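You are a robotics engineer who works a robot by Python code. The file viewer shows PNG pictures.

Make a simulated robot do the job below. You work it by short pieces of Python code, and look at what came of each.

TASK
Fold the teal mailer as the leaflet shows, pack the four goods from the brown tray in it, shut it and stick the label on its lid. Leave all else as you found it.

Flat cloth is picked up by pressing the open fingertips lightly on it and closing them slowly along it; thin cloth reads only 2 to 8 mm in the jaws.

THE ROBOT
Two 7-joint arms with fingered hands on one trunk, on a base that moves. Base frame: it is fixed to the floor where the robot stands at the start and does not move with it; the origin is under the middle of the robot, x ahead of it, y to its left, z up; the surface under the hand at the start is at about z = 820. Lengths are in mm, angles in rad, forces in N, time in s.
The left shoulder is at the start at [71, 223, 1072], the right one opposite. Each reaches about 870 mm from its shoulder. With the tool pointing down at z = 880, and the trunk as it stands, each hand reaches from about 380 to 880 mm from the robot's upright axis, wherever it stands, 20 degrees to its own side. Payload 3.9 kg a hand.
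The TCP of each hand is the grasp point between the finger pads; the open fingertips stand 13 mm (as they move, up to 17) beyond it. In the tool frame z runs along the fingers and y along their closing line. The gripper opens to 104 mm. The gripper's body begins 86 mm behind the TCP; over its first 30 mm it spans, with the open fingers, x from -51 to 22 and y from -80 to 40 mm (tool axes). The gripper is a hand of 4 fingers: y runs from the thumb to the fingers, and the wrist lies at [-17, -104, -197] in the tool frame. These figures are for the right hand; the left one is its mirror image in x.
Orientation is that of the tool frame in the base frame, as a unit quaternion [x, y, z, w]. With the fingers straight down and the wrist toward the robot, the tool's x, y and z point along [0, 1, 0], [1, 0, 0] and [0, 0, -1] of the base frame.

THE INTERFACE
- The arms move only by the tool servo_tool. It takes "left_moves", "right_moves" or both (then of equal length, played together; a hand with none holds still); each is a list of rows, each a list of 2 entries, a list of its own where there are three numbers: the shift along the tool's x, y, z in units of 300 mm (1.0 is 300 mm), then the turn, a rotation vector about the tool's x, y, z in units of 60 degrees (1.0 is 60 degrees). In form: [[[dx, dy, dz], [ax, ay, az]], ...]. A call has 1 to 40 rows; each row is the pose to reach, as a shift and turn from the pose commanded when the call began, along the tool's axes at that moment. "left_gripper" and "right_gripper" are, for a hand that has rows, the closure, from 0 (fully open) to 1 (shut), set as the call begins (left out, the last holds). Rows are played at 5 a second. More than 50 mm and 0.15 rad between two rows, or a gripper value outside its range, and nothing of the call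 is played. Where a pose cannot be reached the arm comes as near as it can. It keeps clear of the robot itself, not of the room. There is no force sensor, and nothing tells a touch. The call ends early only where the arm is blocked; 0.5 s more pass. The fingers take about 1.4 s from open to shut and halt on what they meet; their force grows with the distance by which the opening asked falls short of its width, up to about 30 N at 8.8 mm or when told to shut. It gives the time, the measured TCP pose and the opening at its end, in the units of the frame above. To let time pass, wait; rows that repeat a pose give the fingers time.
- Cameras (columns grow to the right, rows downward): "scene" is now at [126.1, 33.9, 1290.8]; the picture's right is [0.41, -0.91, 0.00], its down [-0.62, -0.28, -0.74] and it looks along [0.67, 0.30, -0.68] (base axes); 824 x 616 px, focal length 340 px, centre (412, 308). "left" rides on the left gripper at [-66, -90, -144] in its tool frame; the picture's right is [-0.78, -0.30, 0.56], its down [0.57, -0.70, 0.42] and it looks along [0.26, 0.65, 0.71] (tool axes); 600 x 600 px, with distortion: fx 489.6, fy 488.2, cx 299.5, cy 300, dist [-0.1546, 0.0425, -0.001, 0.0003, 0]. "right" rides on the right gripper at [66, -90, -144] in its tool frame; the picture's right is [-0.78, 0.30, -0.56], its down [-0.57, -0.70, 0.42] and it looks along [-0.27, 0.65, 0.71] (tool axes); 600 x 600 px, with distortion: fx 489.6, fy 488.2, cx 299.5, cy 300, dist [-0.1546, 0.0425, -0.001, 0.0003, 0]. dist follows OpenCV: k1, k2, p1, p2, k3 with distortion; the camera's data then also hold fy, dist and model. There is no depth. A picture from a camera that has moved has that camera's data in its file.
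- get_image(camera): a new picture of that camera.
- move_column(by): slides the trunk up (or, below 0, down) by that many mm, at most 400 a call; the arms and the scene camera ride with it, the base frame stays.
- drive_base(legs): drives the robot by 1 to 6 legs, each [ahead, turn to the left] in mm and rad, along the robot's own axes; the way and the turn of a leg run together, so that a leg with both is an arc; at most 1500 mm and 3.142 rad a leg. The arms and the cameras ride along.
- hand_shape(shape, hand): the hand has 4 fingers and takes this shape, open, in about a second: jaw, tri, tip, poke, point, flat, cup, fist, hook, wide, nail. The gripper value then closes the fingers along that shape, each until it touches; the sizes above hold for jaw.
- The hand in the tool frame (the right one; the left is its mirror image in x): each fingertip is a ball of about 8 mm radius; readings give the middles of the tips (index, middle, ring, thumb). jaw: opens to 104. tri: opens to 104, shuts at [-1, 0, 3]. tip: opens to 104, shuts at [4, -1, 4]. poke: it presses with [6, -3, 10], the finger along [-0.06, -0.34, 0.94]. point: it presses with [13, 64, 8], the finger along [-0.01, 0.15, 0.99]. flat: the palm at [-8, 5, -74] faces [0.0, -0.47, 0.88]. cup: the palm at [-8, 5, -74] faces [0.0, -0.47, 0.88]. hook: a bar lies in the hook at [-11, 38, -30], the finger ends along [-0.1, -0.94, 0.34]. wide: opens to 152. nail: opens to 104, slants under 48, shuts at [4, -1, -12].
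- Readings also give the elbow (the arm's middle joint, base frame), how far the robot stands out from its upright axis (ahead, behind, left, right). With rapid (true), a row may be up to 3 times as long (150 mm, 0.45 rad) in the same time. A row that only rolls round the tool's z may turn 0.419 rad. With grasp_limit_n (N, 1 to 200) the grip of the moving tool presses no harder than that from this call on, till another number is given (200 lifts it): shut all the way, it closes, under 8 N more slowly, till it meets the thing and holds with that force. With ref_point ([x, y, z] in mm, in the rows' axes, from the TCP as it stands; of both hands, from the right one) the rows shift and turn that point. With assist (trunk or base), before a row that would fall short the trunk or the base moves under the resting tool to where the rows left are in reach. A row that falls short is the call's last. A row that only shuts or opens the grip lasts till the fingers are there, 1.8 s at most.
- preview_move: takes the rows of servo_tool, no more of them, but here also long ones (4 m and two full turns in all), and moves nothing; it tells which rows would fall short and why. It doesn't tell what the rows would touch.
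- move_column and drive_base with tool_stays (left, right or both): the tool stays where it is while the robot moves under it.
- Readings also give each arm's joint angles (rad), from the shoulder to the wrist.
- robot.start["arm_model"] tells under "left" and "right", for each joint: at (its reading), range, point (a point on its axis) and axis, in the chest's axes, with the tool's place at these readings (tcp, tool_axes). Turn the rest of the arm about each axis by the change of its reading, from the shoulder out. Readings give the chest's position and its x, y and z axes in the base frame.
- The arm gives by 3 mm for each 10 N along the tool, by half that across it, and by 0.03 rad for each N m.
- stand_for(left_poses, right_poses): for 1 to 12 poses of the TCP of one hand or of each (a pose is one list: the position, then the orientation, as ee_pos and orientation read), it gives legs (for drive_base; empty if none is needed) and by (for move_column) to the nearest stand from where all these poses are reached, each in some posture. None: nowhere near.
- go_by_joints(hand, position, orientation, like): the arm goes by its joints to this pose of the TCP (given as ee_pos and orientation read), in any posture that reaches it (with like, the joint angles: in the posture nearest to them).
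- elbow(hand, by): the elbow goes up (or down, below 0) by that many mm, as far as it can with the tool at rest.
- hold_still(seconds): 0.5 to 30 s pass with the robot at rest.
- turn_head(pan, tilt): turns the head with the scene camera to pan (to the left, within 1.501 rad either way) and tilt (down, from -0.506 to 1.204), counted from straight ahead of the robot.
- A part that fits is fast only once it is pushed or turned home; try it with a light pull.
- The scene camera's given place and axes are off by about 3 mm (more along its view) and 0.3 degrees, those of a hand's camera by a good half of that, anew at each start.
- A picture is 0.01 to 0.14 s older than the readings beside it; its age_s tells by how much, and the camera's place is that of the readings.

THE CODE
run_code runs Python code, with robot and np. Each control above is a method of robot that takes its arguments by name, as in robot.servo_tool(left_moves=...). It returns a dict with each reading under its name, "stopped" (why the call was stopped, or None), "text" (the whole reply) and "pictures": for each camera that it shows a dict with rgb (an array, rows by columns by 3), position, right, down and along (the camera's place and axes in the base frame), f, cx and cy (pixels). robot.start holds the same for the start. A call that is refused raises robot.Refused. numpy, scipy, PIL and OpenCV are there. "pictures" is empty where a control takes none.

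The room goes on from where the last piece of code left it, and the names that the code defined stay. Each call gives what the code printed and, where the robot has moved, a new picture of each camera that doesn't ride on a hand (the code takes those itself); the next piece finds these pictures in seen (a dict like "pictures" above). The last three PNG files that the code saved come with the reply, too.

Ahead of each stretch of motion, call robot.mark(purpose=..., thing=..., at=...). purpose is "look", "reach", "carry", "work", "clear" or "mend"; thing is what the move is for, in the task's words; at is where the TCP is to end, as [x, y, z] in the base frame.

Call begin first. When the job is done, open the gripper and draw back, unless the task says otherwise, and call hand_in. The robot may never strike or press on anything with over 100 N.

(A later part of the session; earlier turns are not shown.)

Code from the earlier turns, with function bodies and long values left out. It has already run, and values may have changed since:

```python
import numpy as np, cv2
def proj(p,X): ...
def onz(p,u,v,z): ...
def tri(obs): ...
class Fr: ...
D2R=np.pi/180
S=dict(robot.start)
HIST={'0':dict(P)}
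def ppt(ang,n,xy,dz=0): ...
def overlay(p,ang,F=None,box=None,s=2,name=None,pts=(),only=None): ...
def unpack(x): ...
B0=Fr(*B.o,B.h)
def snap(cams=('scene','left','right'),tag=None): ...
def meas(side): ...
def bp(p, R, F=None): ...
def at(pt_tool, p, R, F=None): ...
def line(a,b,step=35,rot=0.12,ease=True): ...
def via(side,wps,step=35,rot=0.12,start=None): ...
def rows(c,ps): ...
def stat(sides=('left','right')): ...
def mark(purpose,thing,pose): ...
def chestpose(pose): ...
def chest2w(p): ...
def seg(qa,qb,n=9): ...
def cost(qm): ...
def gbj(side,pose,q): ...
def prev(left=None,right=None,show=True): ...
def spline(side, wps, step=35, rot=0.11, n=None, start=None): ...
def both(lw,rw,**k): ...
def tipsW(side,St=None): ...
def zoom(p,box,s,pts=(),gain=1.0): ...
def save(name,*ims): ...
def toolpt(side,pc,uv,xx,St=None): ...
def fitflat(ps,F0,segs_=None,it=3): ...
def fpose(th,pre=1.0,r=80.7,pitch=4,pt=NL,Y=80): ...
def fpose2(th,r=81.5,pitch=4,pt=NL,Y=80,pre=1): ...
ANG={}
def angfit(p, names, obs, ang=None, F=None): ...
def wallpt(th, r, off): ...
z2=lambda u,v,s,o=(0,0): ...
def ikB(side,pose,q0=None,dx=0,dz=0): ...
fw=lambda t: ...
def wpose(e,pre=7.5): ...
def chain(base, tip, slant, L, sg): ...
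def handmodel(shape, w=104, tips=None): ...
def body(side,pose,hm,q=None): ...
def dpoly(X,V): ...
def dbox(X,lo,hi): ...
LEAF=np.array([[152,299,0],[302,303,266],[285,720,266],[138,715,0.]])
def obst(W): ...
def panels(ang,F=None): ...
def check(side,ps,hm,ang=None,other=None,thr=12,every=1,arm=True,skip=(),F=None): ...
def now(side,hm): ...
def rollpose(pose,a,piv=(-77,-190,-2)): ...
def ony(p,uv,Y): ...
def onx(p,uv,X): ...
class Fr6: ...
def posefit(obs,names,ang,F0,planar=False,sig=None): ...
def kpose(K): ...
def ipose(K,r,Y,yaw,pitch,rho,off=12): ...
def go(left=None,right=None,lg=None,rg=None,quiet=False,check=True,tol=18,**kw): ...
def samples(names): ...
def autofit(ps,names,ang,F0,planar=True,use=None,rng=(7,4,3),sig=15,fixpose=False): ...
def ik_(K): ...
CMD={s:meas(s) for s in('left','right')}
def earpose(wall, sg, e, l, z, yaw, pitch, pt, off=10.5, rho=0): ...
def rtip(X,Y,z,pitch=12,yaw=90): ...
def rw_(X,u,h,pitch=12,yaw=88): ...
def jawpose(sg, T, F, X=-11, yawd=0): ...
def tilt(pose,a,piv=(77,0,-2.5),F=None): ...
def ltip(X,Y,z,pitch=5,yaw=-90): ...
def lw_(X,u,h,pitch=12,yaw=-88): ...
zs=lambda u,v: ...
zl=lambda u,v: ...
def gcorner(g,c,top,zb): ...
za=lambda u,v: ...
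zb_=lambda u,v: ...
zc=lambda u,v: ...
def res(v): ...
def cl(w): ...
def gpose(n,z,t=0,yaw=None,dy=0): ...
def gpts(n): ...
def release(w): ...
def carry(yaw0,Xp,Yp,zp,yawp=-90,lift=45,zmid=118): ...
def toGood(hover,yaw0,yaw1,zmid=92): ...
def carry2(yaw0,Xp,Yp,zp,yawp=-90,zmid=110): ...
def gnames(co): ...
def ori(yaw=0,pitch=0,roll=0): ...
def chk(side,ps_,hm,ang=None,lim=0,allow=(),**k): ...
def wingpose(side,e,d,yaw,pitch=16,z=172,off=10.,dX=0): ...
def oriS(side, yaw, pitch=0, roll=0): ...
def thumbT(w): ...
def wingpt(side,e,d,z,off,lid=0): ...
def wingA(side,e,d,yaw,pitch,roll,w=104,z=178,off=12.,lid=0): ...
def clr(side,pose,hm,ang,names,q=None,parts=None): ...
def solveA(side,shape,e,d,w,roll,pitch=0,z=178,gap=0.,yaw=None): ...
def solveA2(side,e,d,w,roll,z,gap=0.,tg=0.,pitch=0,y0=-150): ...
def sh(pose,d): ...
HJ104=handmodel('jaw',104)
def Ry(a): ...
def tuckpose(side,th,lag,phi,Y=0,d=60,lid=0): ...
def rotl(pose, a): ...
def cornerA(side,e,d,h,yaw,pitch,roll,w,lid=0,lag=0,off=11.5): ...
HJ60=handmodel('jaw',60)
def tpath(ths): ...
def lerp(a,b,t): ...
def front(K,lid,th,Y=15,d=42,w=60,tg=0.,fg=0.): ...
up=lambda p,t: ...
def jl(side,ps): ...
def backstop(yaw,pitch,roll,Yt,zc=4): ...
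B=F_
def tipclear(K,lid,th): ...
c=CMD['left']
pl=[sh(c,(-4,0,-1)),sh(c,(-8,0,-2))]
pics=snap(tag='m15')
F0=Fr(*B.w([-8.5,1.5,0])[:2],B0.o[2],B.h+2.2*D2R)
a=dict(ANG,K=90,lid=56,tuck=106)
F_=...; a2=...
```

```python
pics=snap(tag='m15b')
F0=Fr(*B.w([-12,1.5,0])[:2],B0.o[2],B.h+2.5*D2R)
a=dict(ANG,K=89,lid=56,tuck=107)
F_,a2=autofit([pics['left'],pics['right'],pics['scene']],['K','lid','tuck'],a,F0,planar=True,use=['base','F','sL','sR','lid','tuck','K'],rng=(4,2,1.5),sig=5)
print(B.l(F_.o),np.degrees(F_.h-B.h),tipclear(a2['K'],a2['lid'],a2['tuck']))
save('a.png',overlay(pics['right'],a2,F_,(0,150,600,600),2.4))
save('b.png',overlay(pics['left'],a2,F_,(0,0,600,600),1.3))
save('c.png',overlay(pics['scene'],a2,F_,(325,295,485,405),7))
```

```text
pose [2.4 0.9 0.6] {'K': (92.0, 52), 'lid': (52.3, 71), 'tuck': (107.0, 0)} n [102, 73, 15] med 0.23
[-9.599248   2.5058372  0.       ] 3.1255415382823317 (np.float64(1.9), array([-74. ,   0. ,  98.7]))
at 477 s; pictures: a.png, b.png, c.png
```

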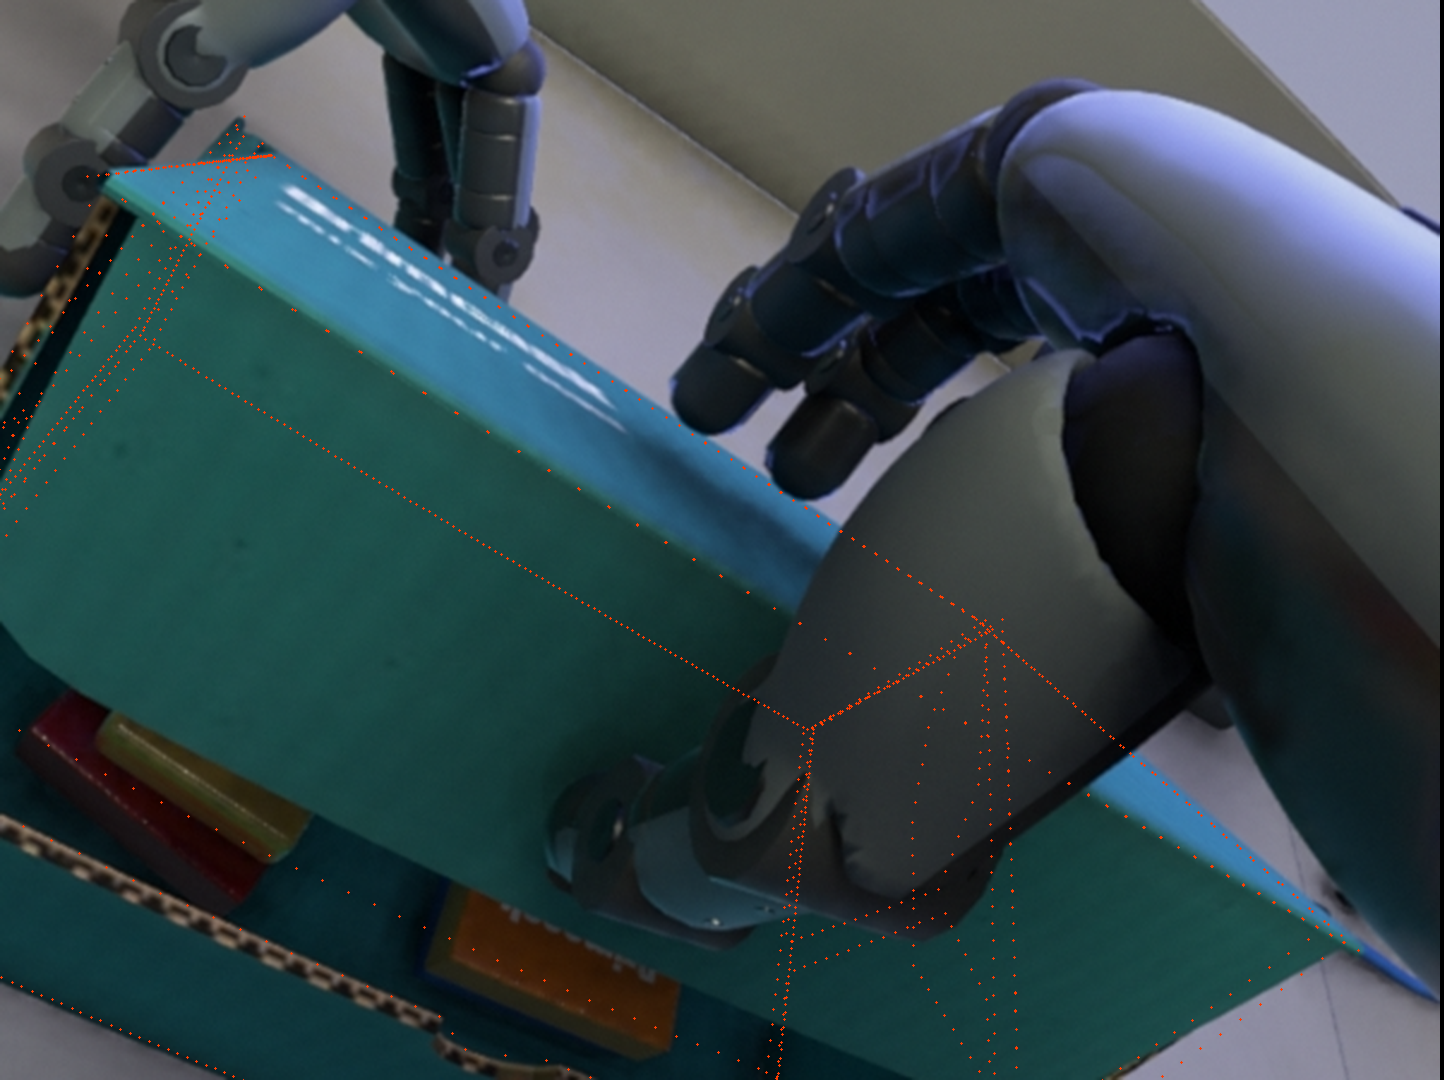

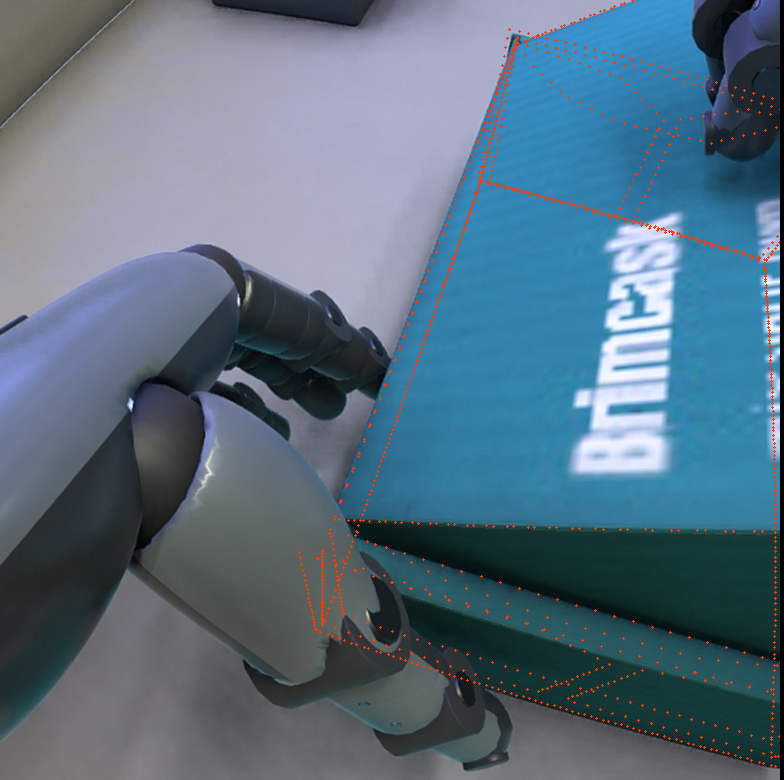

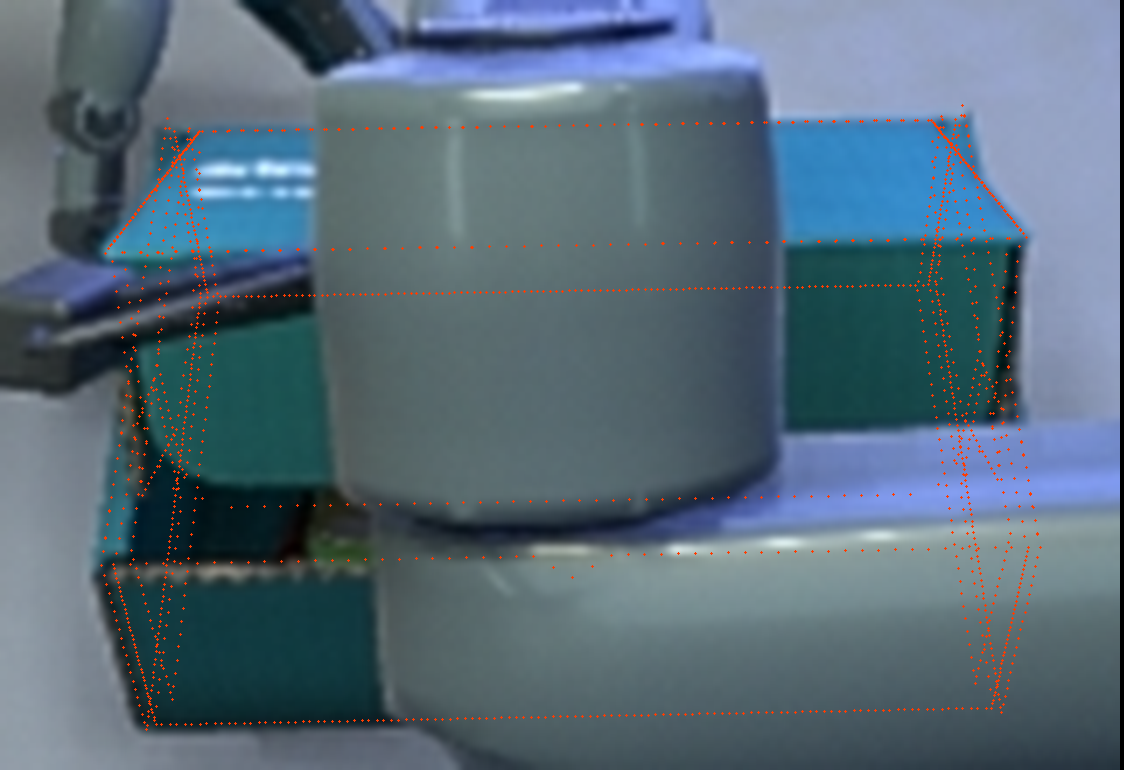

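```python
B=F_; ANG.update(K=92,lid=52.3,tuck=114)
HINGE=ppt(ANG,'lid',(158.35,0)); c=CMD['right']
print(HINGE,clr('right',c,HJ60,ANG,['lid','tuck','F']))
AN=[3,7,10.5,13.5]; OUT=[0,1,2,3]
pr=[sh(rotl(c,a_),(-o,0,0)) for a_,o in zip(AN,OUT)]
for p,a_ in zip(pr,AN): print(clr('right',p,HJ60,dict(ANG,lid=52.3+a_,tuck=110),['lid','tuck','F']),np.round(ppt(dict(ANG,lid=52.3+a_,tuck=110),'tuck',(383.2,0),-2.5)))
jl('right',pr)
chk('right',pr,HJ60,ang=lambda k: dict(ANG,lid=52.3+AN[min(k,3)],tuck=110),other=now('left',HJ104),thr=40,allow=('lid','tuck'))
mark('work','tuck flap of the mailer',pr[-1])
go(right=pr)
pics=snap(tag='m16')
a=dict(ANG,lid=65,tuck=110)
save('a.png',overlay(pics['right'],a,B,(0,100,600,600),2))
save('b.png',overlay(pics['left'],a,B,(0,0,600,600),1.3))
save('c.png',zoom(pics['scene'],(325,295,485,405),7))
```

```text
[74.10128023  0.         81.35912094] {'lid': (3.7, 'm2'), 'tuck': (-5.1, 't2'), 'F': (40.4, 't2')}
{'lid': (3.7, 'm2'), 'tuck': (-8.0, 't2'), 'F': (32.8, 't2')} [-71.   0.  90.]
{'lid': (3.2, 'm2'), 'tuck': (-7.0, 't2'), 'F': (22.4, 't2')} [-71.   0.  80.]
{'lid': (2.8, 'm2'), 'tuck': (-6.0, 't2'), 'F': (13.3, 't2')} [-71.   0.  71.]
{'lid': (2.6, 'm2'), 'tuck': (-5.0, 't2'), 'F': (5.6, 't2')} [-70.   0.  63.]
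[(6, 0.35, 0), (6, 0.35, 0), (6, 0.38, 0), (6, 0.44, 0)] [ 0.54  0.48 -1.19  2.07 -0.41 -1.57  1.39]
right jm 0.36 {'F': (6, 't2', 3), 'lid': (3, 'm2', 3), 'tuck': (-8, 't2', 0)} rows 4
r tcp [-38.3   9.6 116.9] err [ 0.2 -2.7  2.5] rot [0.3 0.3 0.2] w 60.6 q [ 0.97  0.68 -1.52  2.15 -0.1  -1.65  1.8 ]
   tips [[9.7, 38.0, 3.7], [-9.7, 37.9, 3.5], [-32.7, 37.9, 0.8], [0.0, -38.0, 3.0]] 
   inB [[-2.0, 17.3, 129.8], [-3.1, -2.1, 129.6], [-5.4, -25.0, 131.7], [-71.4, 11.6, 98.0]]
at 481 s; pictures: scene, a.png, b.png, c.png
```

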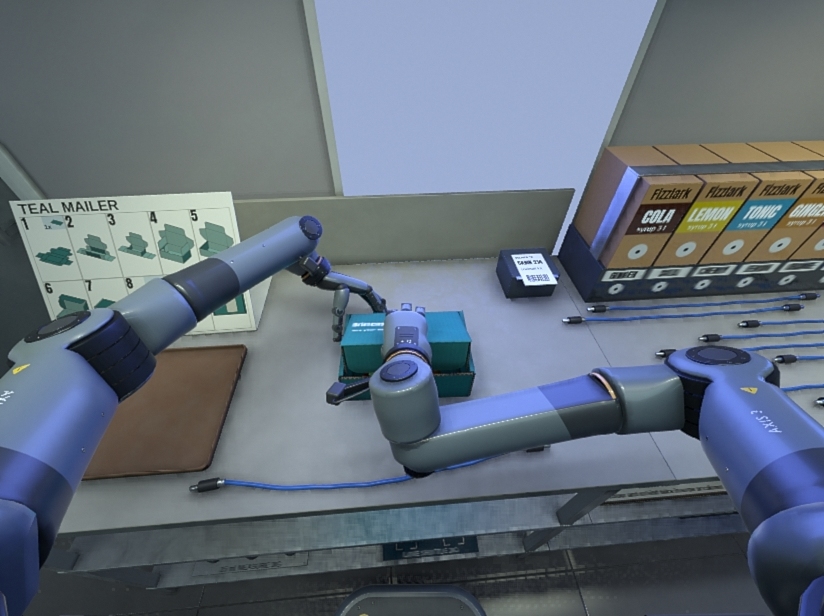

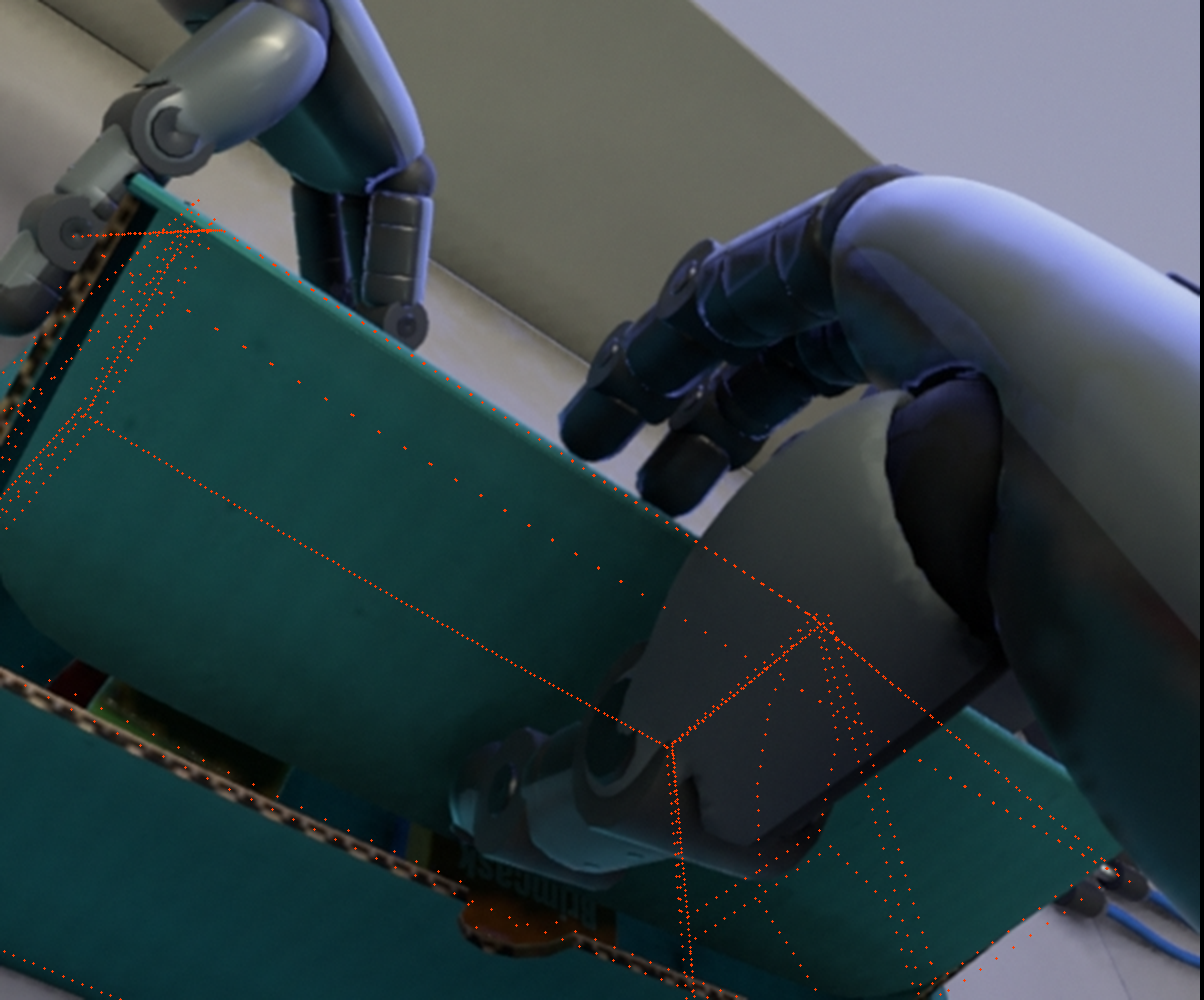

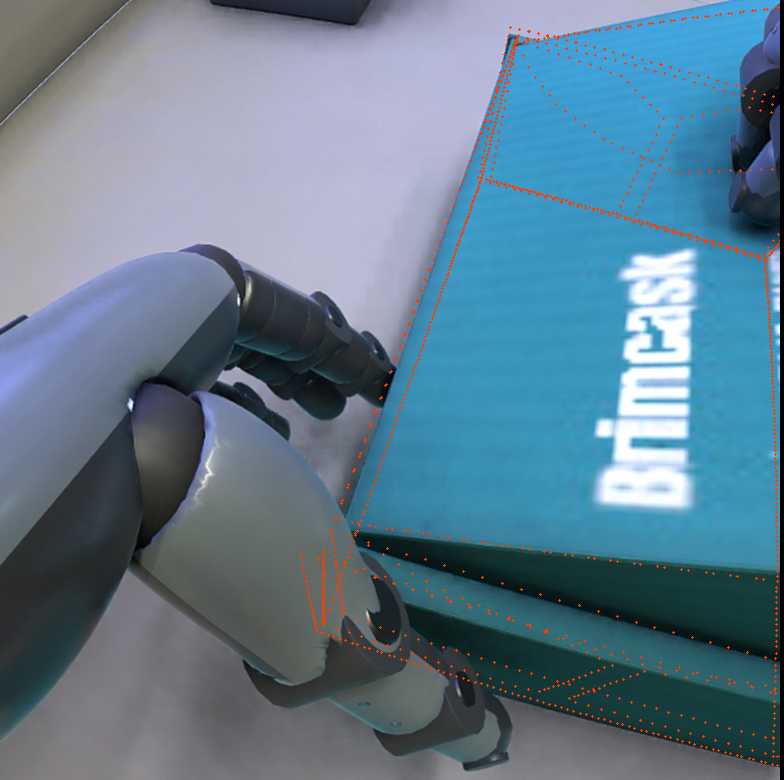

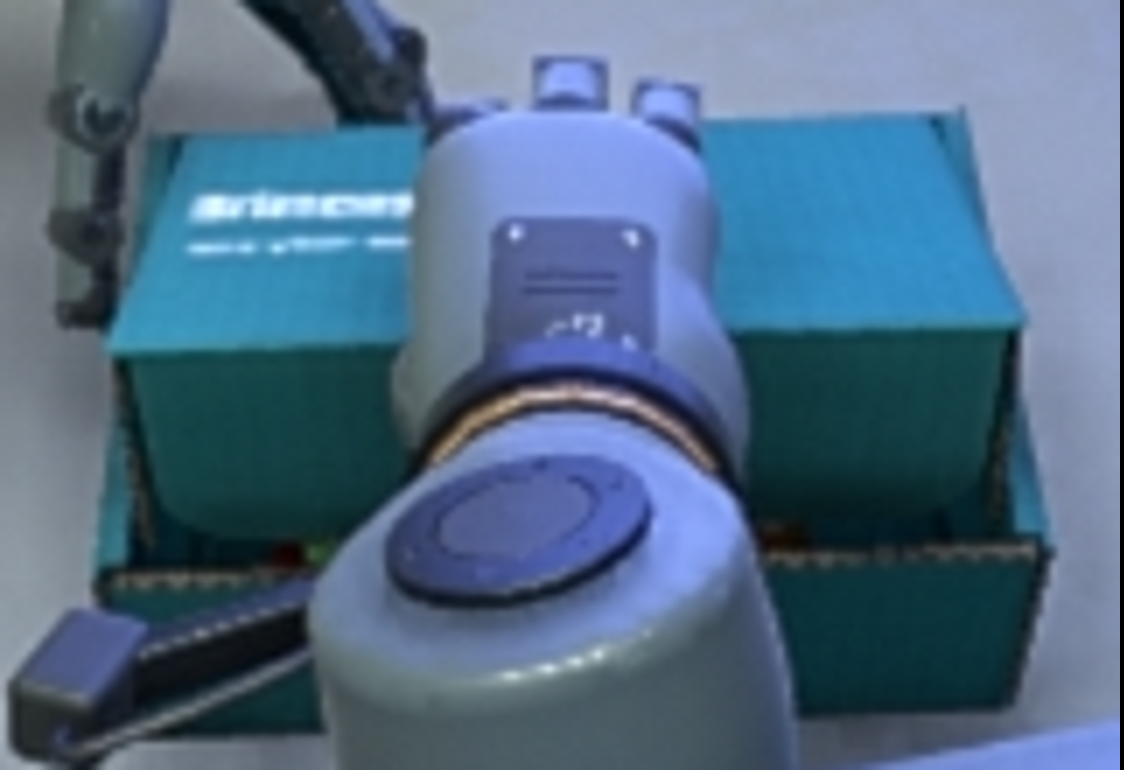

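```python
def presspose(al,Xf,zt,Y=12,w=60,yaw=-2):
    zf=81.4+(74-Xf)*np.tan(np.radians(al))+10.5/np.cos(np.radians(al))
    pit=np.degrees(np.arcsin((zf-zt)/(w+17.)))+1.4
    return at(np.array([0,w/2+8,3.7]),(Xf,Y,zf),ori(yaw,pit,0))
SEQ=[(21,-4,96),(17,-7,96.5),(13,-10.5,97.5),(9,-13,99),(5,-14.5,100),(1.5,-15,100),(-1.5,-15,99),(-3,-15,98)]
pr=[presspose(*s) for s in SEQ]
print(np.round(B.l(CMD['right'][0]),1),[np.round(B.l(p[0])).tolist() for p in pr])
jl('right',pr)
chk('right',pr,HJ60,ang=lambda k: dict(ANG,lid=88-SEQ[min(k,7)][0],tuck=90+SEQ[min(k,7)][0]*0.8),other=now('left',HJ104),thr=40,allow=('lid','tuck'))
mark('work','shut the lid of the mailer',pr[-1])
go(right=pr)
pics=snap(tag='m17')
a=dict(ANG,lid=88,tuck=90)
save('a.png',overlay(pics['right'],a,B,(0,0,600,600),1.6))
save('b.png',overlay(pics['left'],a,B,(0,0,600,600),1.3))
save('c.png',zoom(pics['scene'],(325,295,485,405),7))
```

```text
[-38.5  12.3 114.4] [[-41.0, 13.0, 112.0], [-44.0, 13.0, 110.0], [-48.0, 13.0, 107.0], [-51.0, 13.0, 105.0], [-53.0, 13.0, 103.0], [-53.0, 13.0, 100.0], [-52.0, 13.0, 97.0], [-52.0, 13.0, 95.0]]
[(6, 0.37, 0), (6, 0.36, 0), (6, 0.34, 0), (6, 0.3, 0), (6, 0.27, 0), (6, 0.26, 0), (6, 0.27, 0), (6, 0.3, 0)] [ 0.81  0.54 -1.09  2.06  0.45 -1.71  1.41]
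right jm 0.32 {'F': (5, 't2', 0), 'lid': (0, 'm2', 0), 'tuck': (-4, 't2', 0)} rows 8
r tcp [-52.5  11.9  98.2] err [-0.2 -1.4  2.9] rot [ 0.1 -0.1  0. ] w 60.0 q [ 0.98  0.65 -1.23  2.1   0.59 -1.62  1.55]
   tips [[9.7, 38.0, 3.7], [-9.7, 37.9, 3.5], [-32.7, 37.9, 0.8], [-0.7, -39.5, 2.5]] 
   inB [[-14.8, 20.4, 90.2], [-15.6, 1.0, 90.3], [-16.0, -22.0, 93.0], [-92.0, 12.6, 100.2]]
at 484 s; pictures: scene, a.png, b.png, c.png
```

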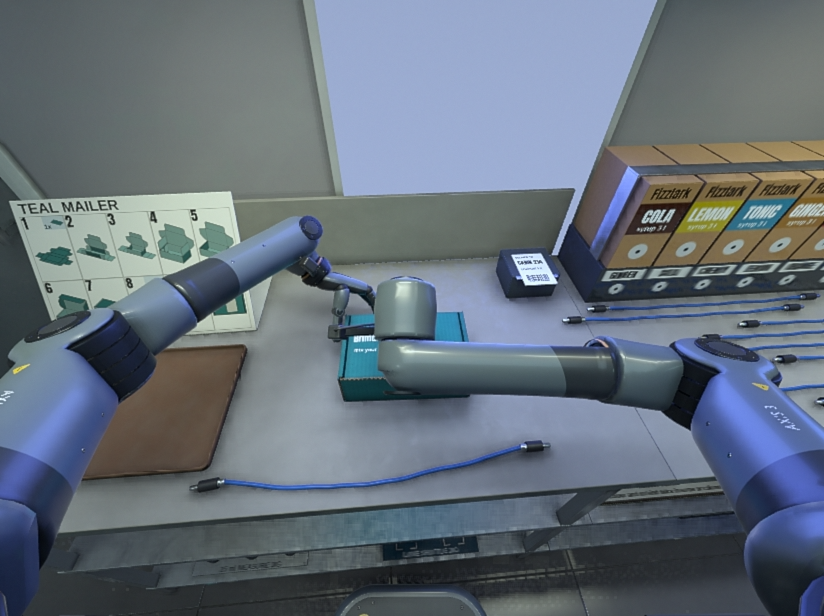

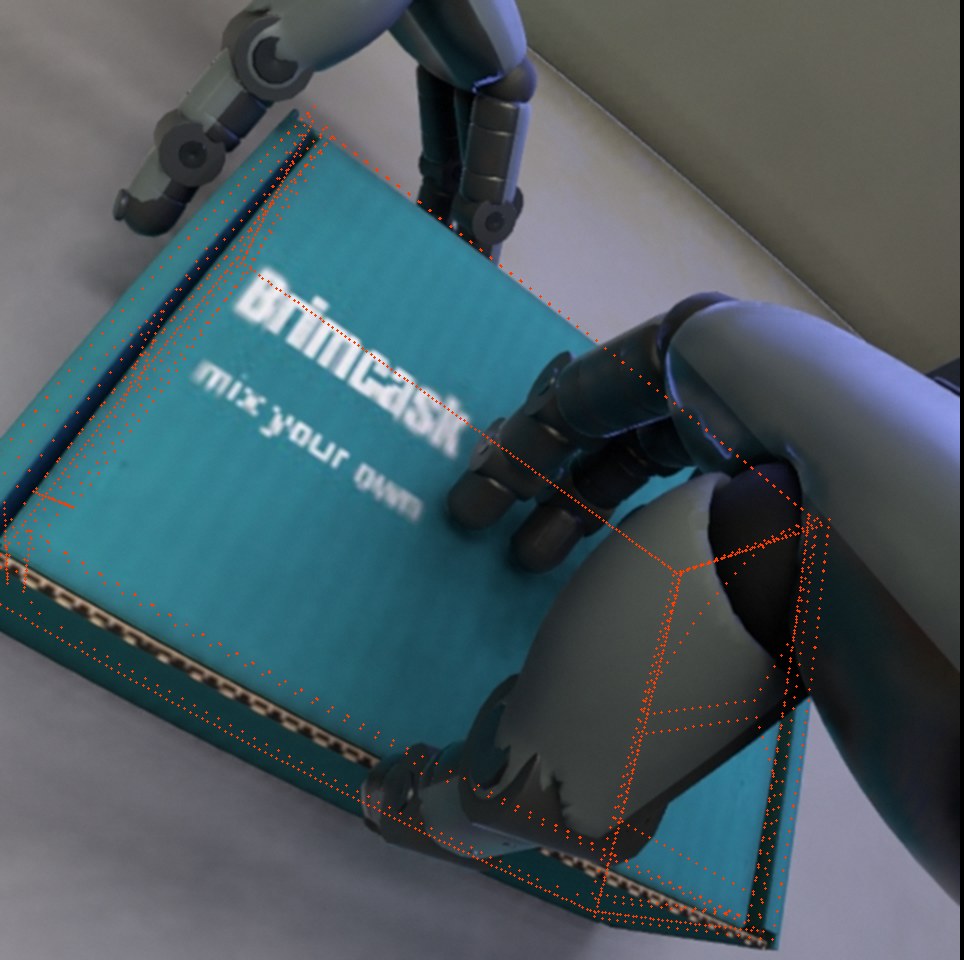

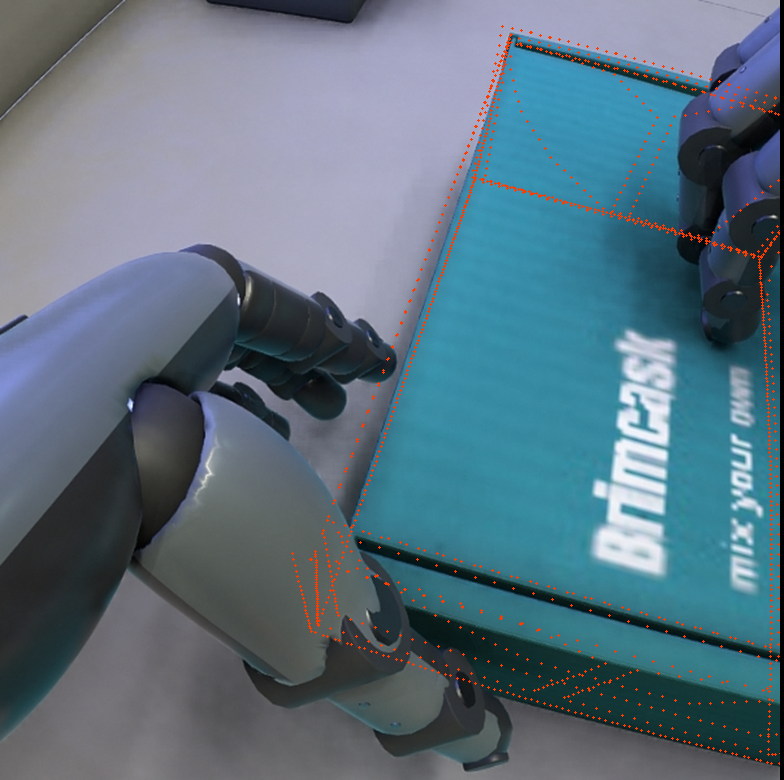

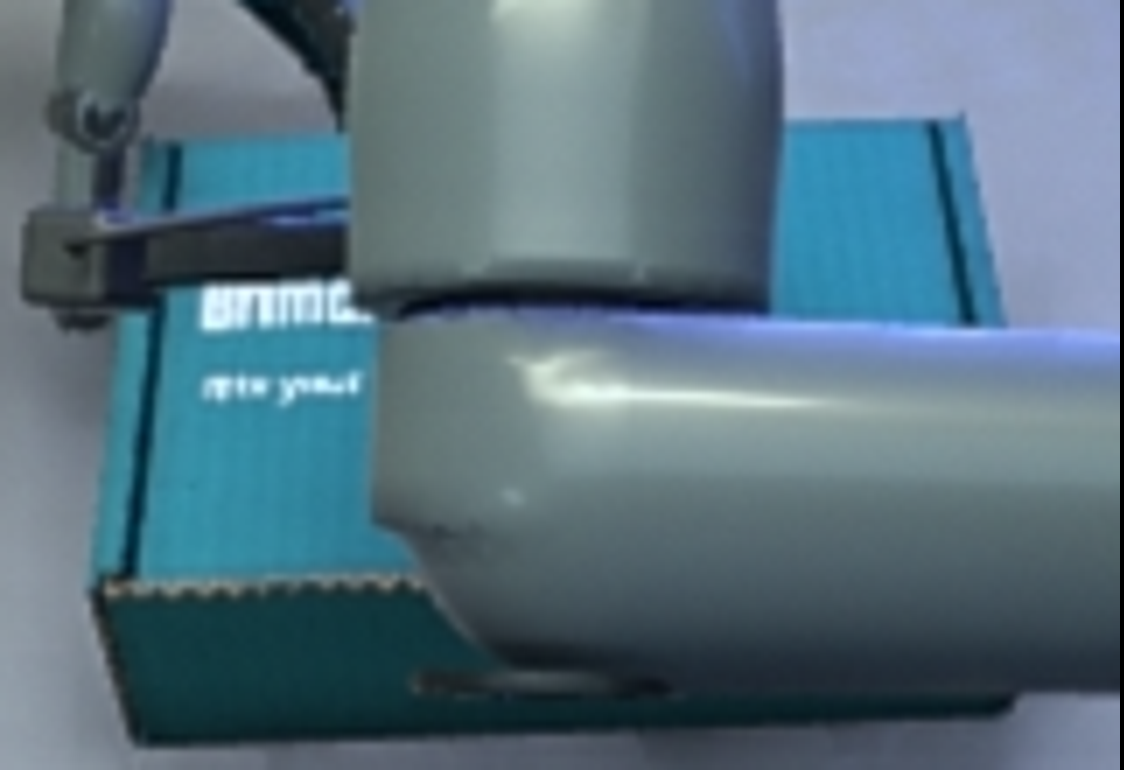

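```python
print(np.round(LEAF))
LW=B0.w(np.array(LEAF,float)); 
e1=(LW[1]-LW[0]); e2=(LW[3]-LW[0]); print(np.linalg.norm(e1),np.linalg.norm(e2))
e1/=np.linalg.norm(e1); e2-=e1*(e1@e2); e2/=np.linalg.norm(e2)
def rectP(p,o,e1,e2,ur,vr,s):
    U,V=np.meshgrid(np.arange(ur[0],ur[1],1/s),np.arange(vr[0],vr[1],1/s))
    P_=o+U[...,None]*e1+V[...,None]*e2; uv=proj(p,P_.reshape(-1,3)).reshape(*U.shape,2).astype(np.float32)
    return cv2.remap(p['rgb'],uv[...,0],uv[...,1],cv2.INTER_CUBIC)
ims=[rectP(HIST[k]['left'],LW[0],e1,e2,(-40,260),(-30,220),2.2) for k in('n32','n33')]
save('a.png',*ims)
save('b.png',zoom(HIST['m6']['left'],(290,160,470,300),5),zoom(HIST['m5']['right'],(430,450,560,600),5))
save('c.png',zoom(HIST['m12']['scene'],(490,235,570,305),8),zoom(HIST['m17']['scene'],(490,235,570,305),8))
```

```text
[[152. 299.   0.]
 [302. 303. 266.]
 [285. 720. 266.]
 [138. 715.   0.]]
305.4046496044222 416.2355102583151
at 484 s; pictures: a.png, b.png, c.png
```

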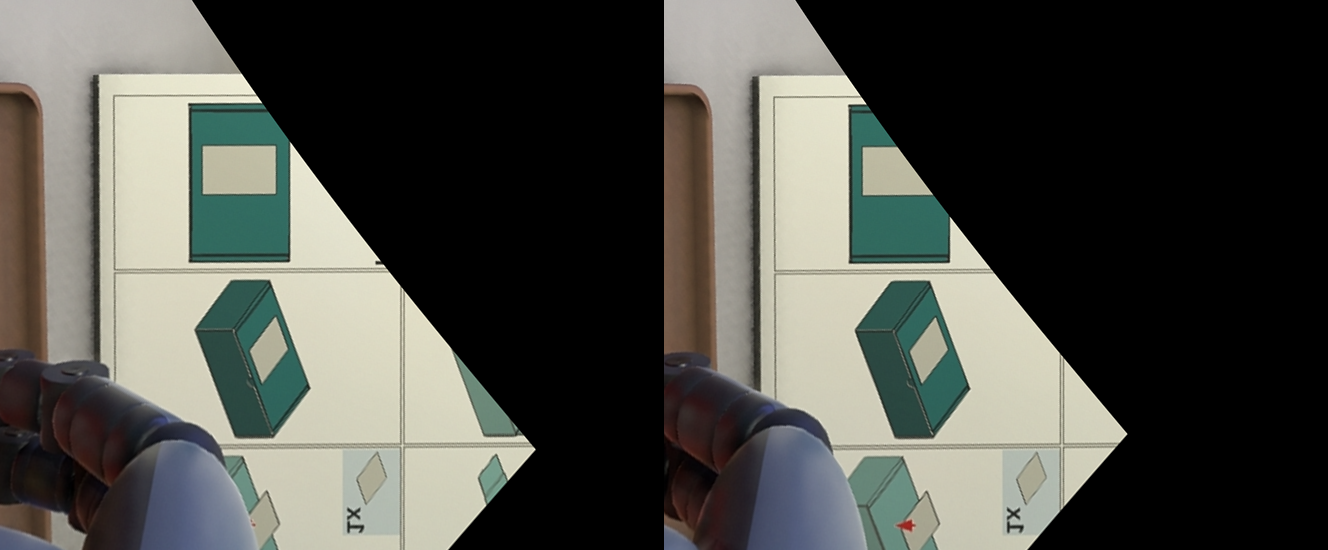

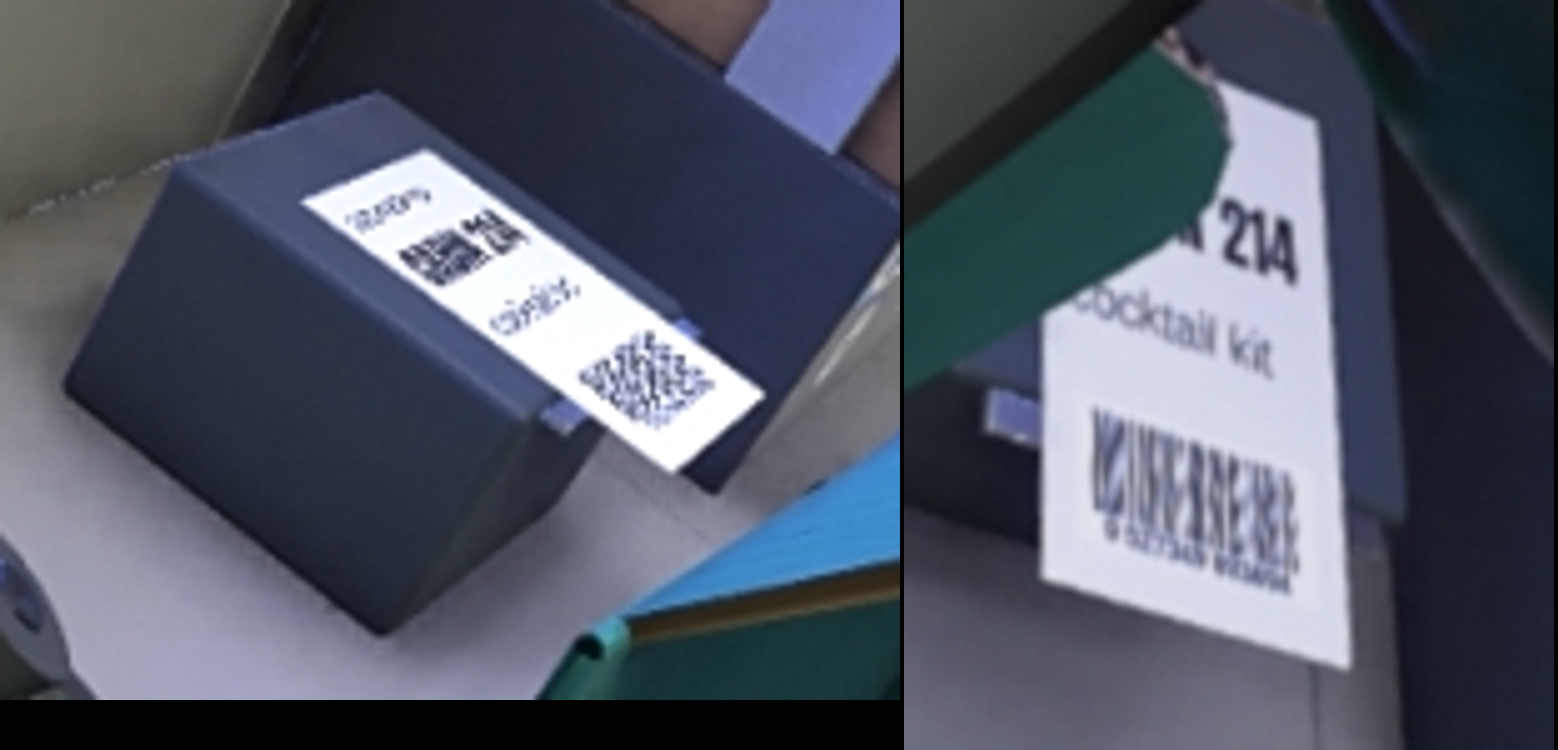

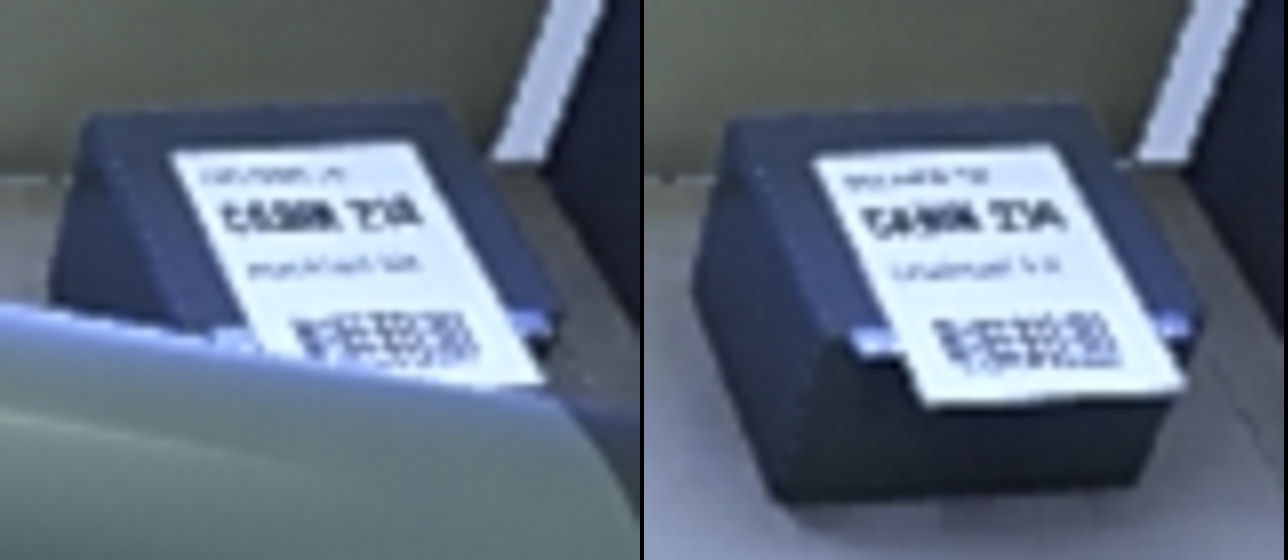

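```python
pL=HIST['m6']['left']; pR=HIST['m5']['right']; pS=HIST['m17']['scene']
fl=lambda u,v:(pL,*z2(u,v,5,(290,160))); fr=lambda u,v:(pR,*z2(u-904,v,5,(430,450))); fs=lambda u,v:(pS,*z2(u-644,v,8,(490,235)))
OB={'BL':[fl(302,200),fs(812,157)],'BR':[fl(427,150),fr(1317,122),fs(1056,146)],'FR':[fl(765,395),fr(1351,668),fs(1188,390)],'FL':[fl(675,472),fr(1042,577),fs(926,406)],
    'barFL':[fl(568,425),fr(988,428),fs(862,347)],'topFL':[fl(527,415),fr(955,372),fs(832,332)],'botFL':[fl(382,635),fs(776,503)]}
LP={}
for k,o in OB.items():
    X,res=tri(o); LP[k]=X; print(k,np.round(B0.l(X),1),np.round(B.l(X),1),[r.tolist() for r in res])
print(np.linalg.norm(LP['FL']-LP['FR']),np.linalg.norm(LP['BL']-LP['BR']),np.linalg.norm(LP['FL']-LP['BL']),np.linalg.norm(LP['FR']-LP['BR']))
print(np.degrees(B.h-B0.h),B0.l(B.o))
```

```text
BL [ 296.2 -317.1   73. ] [ 275.7 -268.6   73. ] [[0.0, -1.2], [-0.1, 0.6]]
BR [ 297.3 -397.5   71.5] [ 281.1 -348.9   71.5] [[0.3, -1.4], [-0.5, -0.3], [-0.0, 0.7]]
FR [ 182.8 -397.6   70.6] [ 166.8 -355.1   70.6] [[0.3, -1.0], [-1.2, -0.2], [0.2, 0.3]]
FL [ 181.8 -319.6   71.7] [ 161.6 -277.3   71.7] [[0.2, -0.5], [-1.5, -0.1], [0.4, -0.0]]
barFL [ 207.5 -308.    70.9] [ 186.6 -264.3   70.9] [[0.7, -0.8], [-0.7, -1.2], [0.1, 0.6]]
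topFL [ 216.2 -301.4   69.6] [ 194.9 -257.3   69.6] [[0.4, -0.9], [-0.3, -0.8], [-0.0, 0.6]]
botFL [ 216.6 -298.7   -1.4] [ 195.2 -254.5   -1.4] [[0.0, -1.0], [-0.2, 0.5]]
78.03266340062778 80.47688463464841 114.45682997715062 114.52846722141145
-3.079490486569834 [ 35.353992   -34.05333117   0.        ]
at 484 s; pictures: none, as the robot has not moved
```

```python
ANG.update(K=92,lid=88,tuck=90)
for nm,(u,v) in {'plugA':(572,320),'plugB':(597,309),'plugC':(668,353),'front':(537,446)}.items(): print(nm,np.round(B0.l(onz(pS,u,v,B0.o[2]+7))),np.round(B.l(onz(pS,u,v,B0.o[2]+7))))
PIN=np.array([0,-1.5,3.5])
def labpose(pt,down=10,F=None,yaw=0): return at(PIN,pt,ori(180+yaw,-(90-down),0),F)
PK=labpose((193,-358.5,71.5),10,B0)
PRE=(PK[0]-B0.R[:,0]*45+np.array([0,0,3.]),PK[1])
print(np.round(B.l(PK[0])),np.round(B.R.T@PK[1],2))
q0=np.array(S['right_joint angles'])
for nm,ws in {'via+90':[bp((-50,0,150),ori(15,-3,0)),bp((0,-130,190),ori(80,-20,0)),bp((70,-270,150),ori(140,-55,0)),PRE],
              'via-90':[bp((-50,0,150),ori(-15,-3,0)),bp((0,-130,190),ori(-80,-20,0)),bp((70,-270,150),ori(-140,-55,0)),PRE]}.items():
    ps=spline('right',ws); print(nm,len(ps)); jl('right',ps)
```

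```text
plugA [ 124. -430.    7.] [ 110. -390.    7.]
plugB [ 154. -504.    7.] [ 144. -463.    7.]
plugC [  15. -597.    7.] [  10. -563.    7.]
front [-159. -249.    7.] [-182. -225.    7.]
[ 171. -316.   71.] [[ 0.05 -0.17  0.98]
 [-1.   -0.01  0.05]
 [ 0.   -0.98 -0.17]]
via+90 34
[(4, 0.37, 0), (4, 0.33, 0), (4, 0.29, 0), (4, 0.27, 0), (4, 0.27, 0), (4, 0.28, 0), (4, 0.29, 0), (4, 0.32, 0), (4, 0.35, 0), (4, 0.39, 0), (4, 0.43, 0), (4, 0.49, 0), (4, 0.55, 0), (4, 0.61, 0), (4, 0.65, 0), (6, 0.64, 0), (6, 0.62, 0), (6, 0.6, 0), (6, 0.6, 0), (6, 0.6, 0), (6, 0.6, 0), (6, 0.61, 0), (6, 0.62, 0), (4, 0.62, 0), (4, 0.6, 0), (4, 0.57, 0), (4, 0.55, 0), (4, 0.53, 0), (4, 0.53, 0), (4, 0.54, 0), (4, 0.57, 0), (4, 0.6, 0), (4, 0.63, 0), (4, 0.68, 0)] [ 0.83  1.3  -1.34  1.83  0.46 -0.62 -1.85]
via-90 33
[(6, 0.34, 0), (6, 0.3, 0), (6, 0.28, 0), (6, 0.3, 0), (6, 0.32, 0), (4, 0.34, 0), (4, 0.35, 0), (4, 0.36, 0), (4, 0.38, 0), (4, 0.41, 0), (6, 0.43, 0), (6, 0.43, 0), (6, 0.44, 0), (7, 0.4, 0), (7, 0.34, 0), (7, 0.29, 0), (7, 0.24, 0), (7, 0.19, 0), (7, 0.14, 0), (7, 0.09, 0), (7, 0.03, 0), (7, 0.0, 7), (7, 0.0, 27), (7, 0.0, 47), (7, 0.0, 75), (7, 0.0, 104), (7, 0.0, 50), (7, 0.0, 0), (7, 0.04, 0), (7, 0.06, 0), (7, 0.07, 0), (7, 0.05, 0), (7, 0.03, 0)] [ 0.27 -0.03  0.16  1.73  0.05 -1.24  2.98]
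at 484 s; pictures: none, as the robot has not moved
```

```python
c=CMD['left']
HOV=bp((50,135,175),ori(-72,0,0))
wl=[sh(c,(8,6,20)),sh(c,(10,14,70)),HOV]
pl=spline('left',wl)
chk('left',pl,HJ104,other=now('right',HJ60),thr=40,lim=1); jl('left',pl)
c=CMD['right']
wr=[sh(c,(0,0,8)),bp((-48,0,140),ori(8,-5,0)),bp((0,-130,180),ori(80,-22,0)),bp((65,-275,135),ori(142,-57,0)),PRE]
pr=spline('right',wr,rot=0.125)
HJ34=handmodel('jaw',34)
chk('right',pr[1:],HJ60,other=body('left',HOV,HJ104),thr=40,lim=1,allow=('table',)); chk('right',pr[-3:],HJ34,thr=60); print(len(pr))
mark('clear','mailer',HOV)
go(left=pl)
mark('reach','label',PK)
go(right=pr,rg=cl(34))
pics=snap(tag='m18')
save('a.png',zoom(pics['scene'],(300,225,620,425),4))
save('b.png',pics['left']['rgb'],pics['right']['rgb'])
```

```text
left jm 0.64 {'table': (28, 'r2', 0), 'K': (9, 'i2', 0), 'lid': (14, 'i2', 1), 'eKL': (16, 't2', 0), 'wL': (23, 't2', 0), 'sL': (12, 't2', 0), 'pL': (13, 't1', 0), 'iL': (22, 't1', 0)} rows 10
[(6, 0.68, 0), (6, 0.63, 0), (6, 0.61, 0), (6, 0.63, 0), (6, 0.66, 0), (6, 0.69, 0), (6, 0.73, 0), (6, 0.78, 0), (4, 0.78, 0), (4, 0.7, 0)] [ 0.93  1.1  -0.77  1.81  1.68 -1.14 -0.45]
right jm 0.32 {'table': (23, 'm0', 28), 'disp': (33, 'm2', 28), 'lid': (39, 'm2', 0)} rows 29
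right jm 0.59 {'table': (31, 'r0', 2), 'disp': (29, 't2', 2)} rows 3
30
l tcp [ 49.2 134.5 177.7] err [-0.8 -0.5  2.7] rot [-0.   0.  -0.3] w 96.3 q [ 1.07  1.18 -0.96  1.82  1.79 -1.04 -0.47]
   tips [[-11.9, 58.4, 3.4], [10.4, 60.1, 4.7], [35.3, 59.9, 1.0], [0.2, -60.0, 0.7]] 
   inB [[55.6, 75.2, 174.3], [77.3, 80.3, 173.0], [101.0, 88.1, 176.7], [31.2, 191.7, 177.0]]
r tcp [ 125.7 -320.    73.6] err [-0.5 -1.8 -0.1] rot [0.2 0.1 0.1] w 34.3 q [ 0.83  1.3  -1.35  1.83  0.45 -0.61 -1.84]
   tips [[9.2, 24.2, 3.2], [-11.0, 24.0, 2.6], [-31.5, 26.0, -0.4], [0.7, -24.8, 2.9]] 
   inB [[125.2, -329.1, 49.1], [123.5, -309.0, 49.5], [119.0, -288.7, 48.2], [133.0, -320.3, 97.5]]
at 496 s; pictures: scene, a.png, b.png
```

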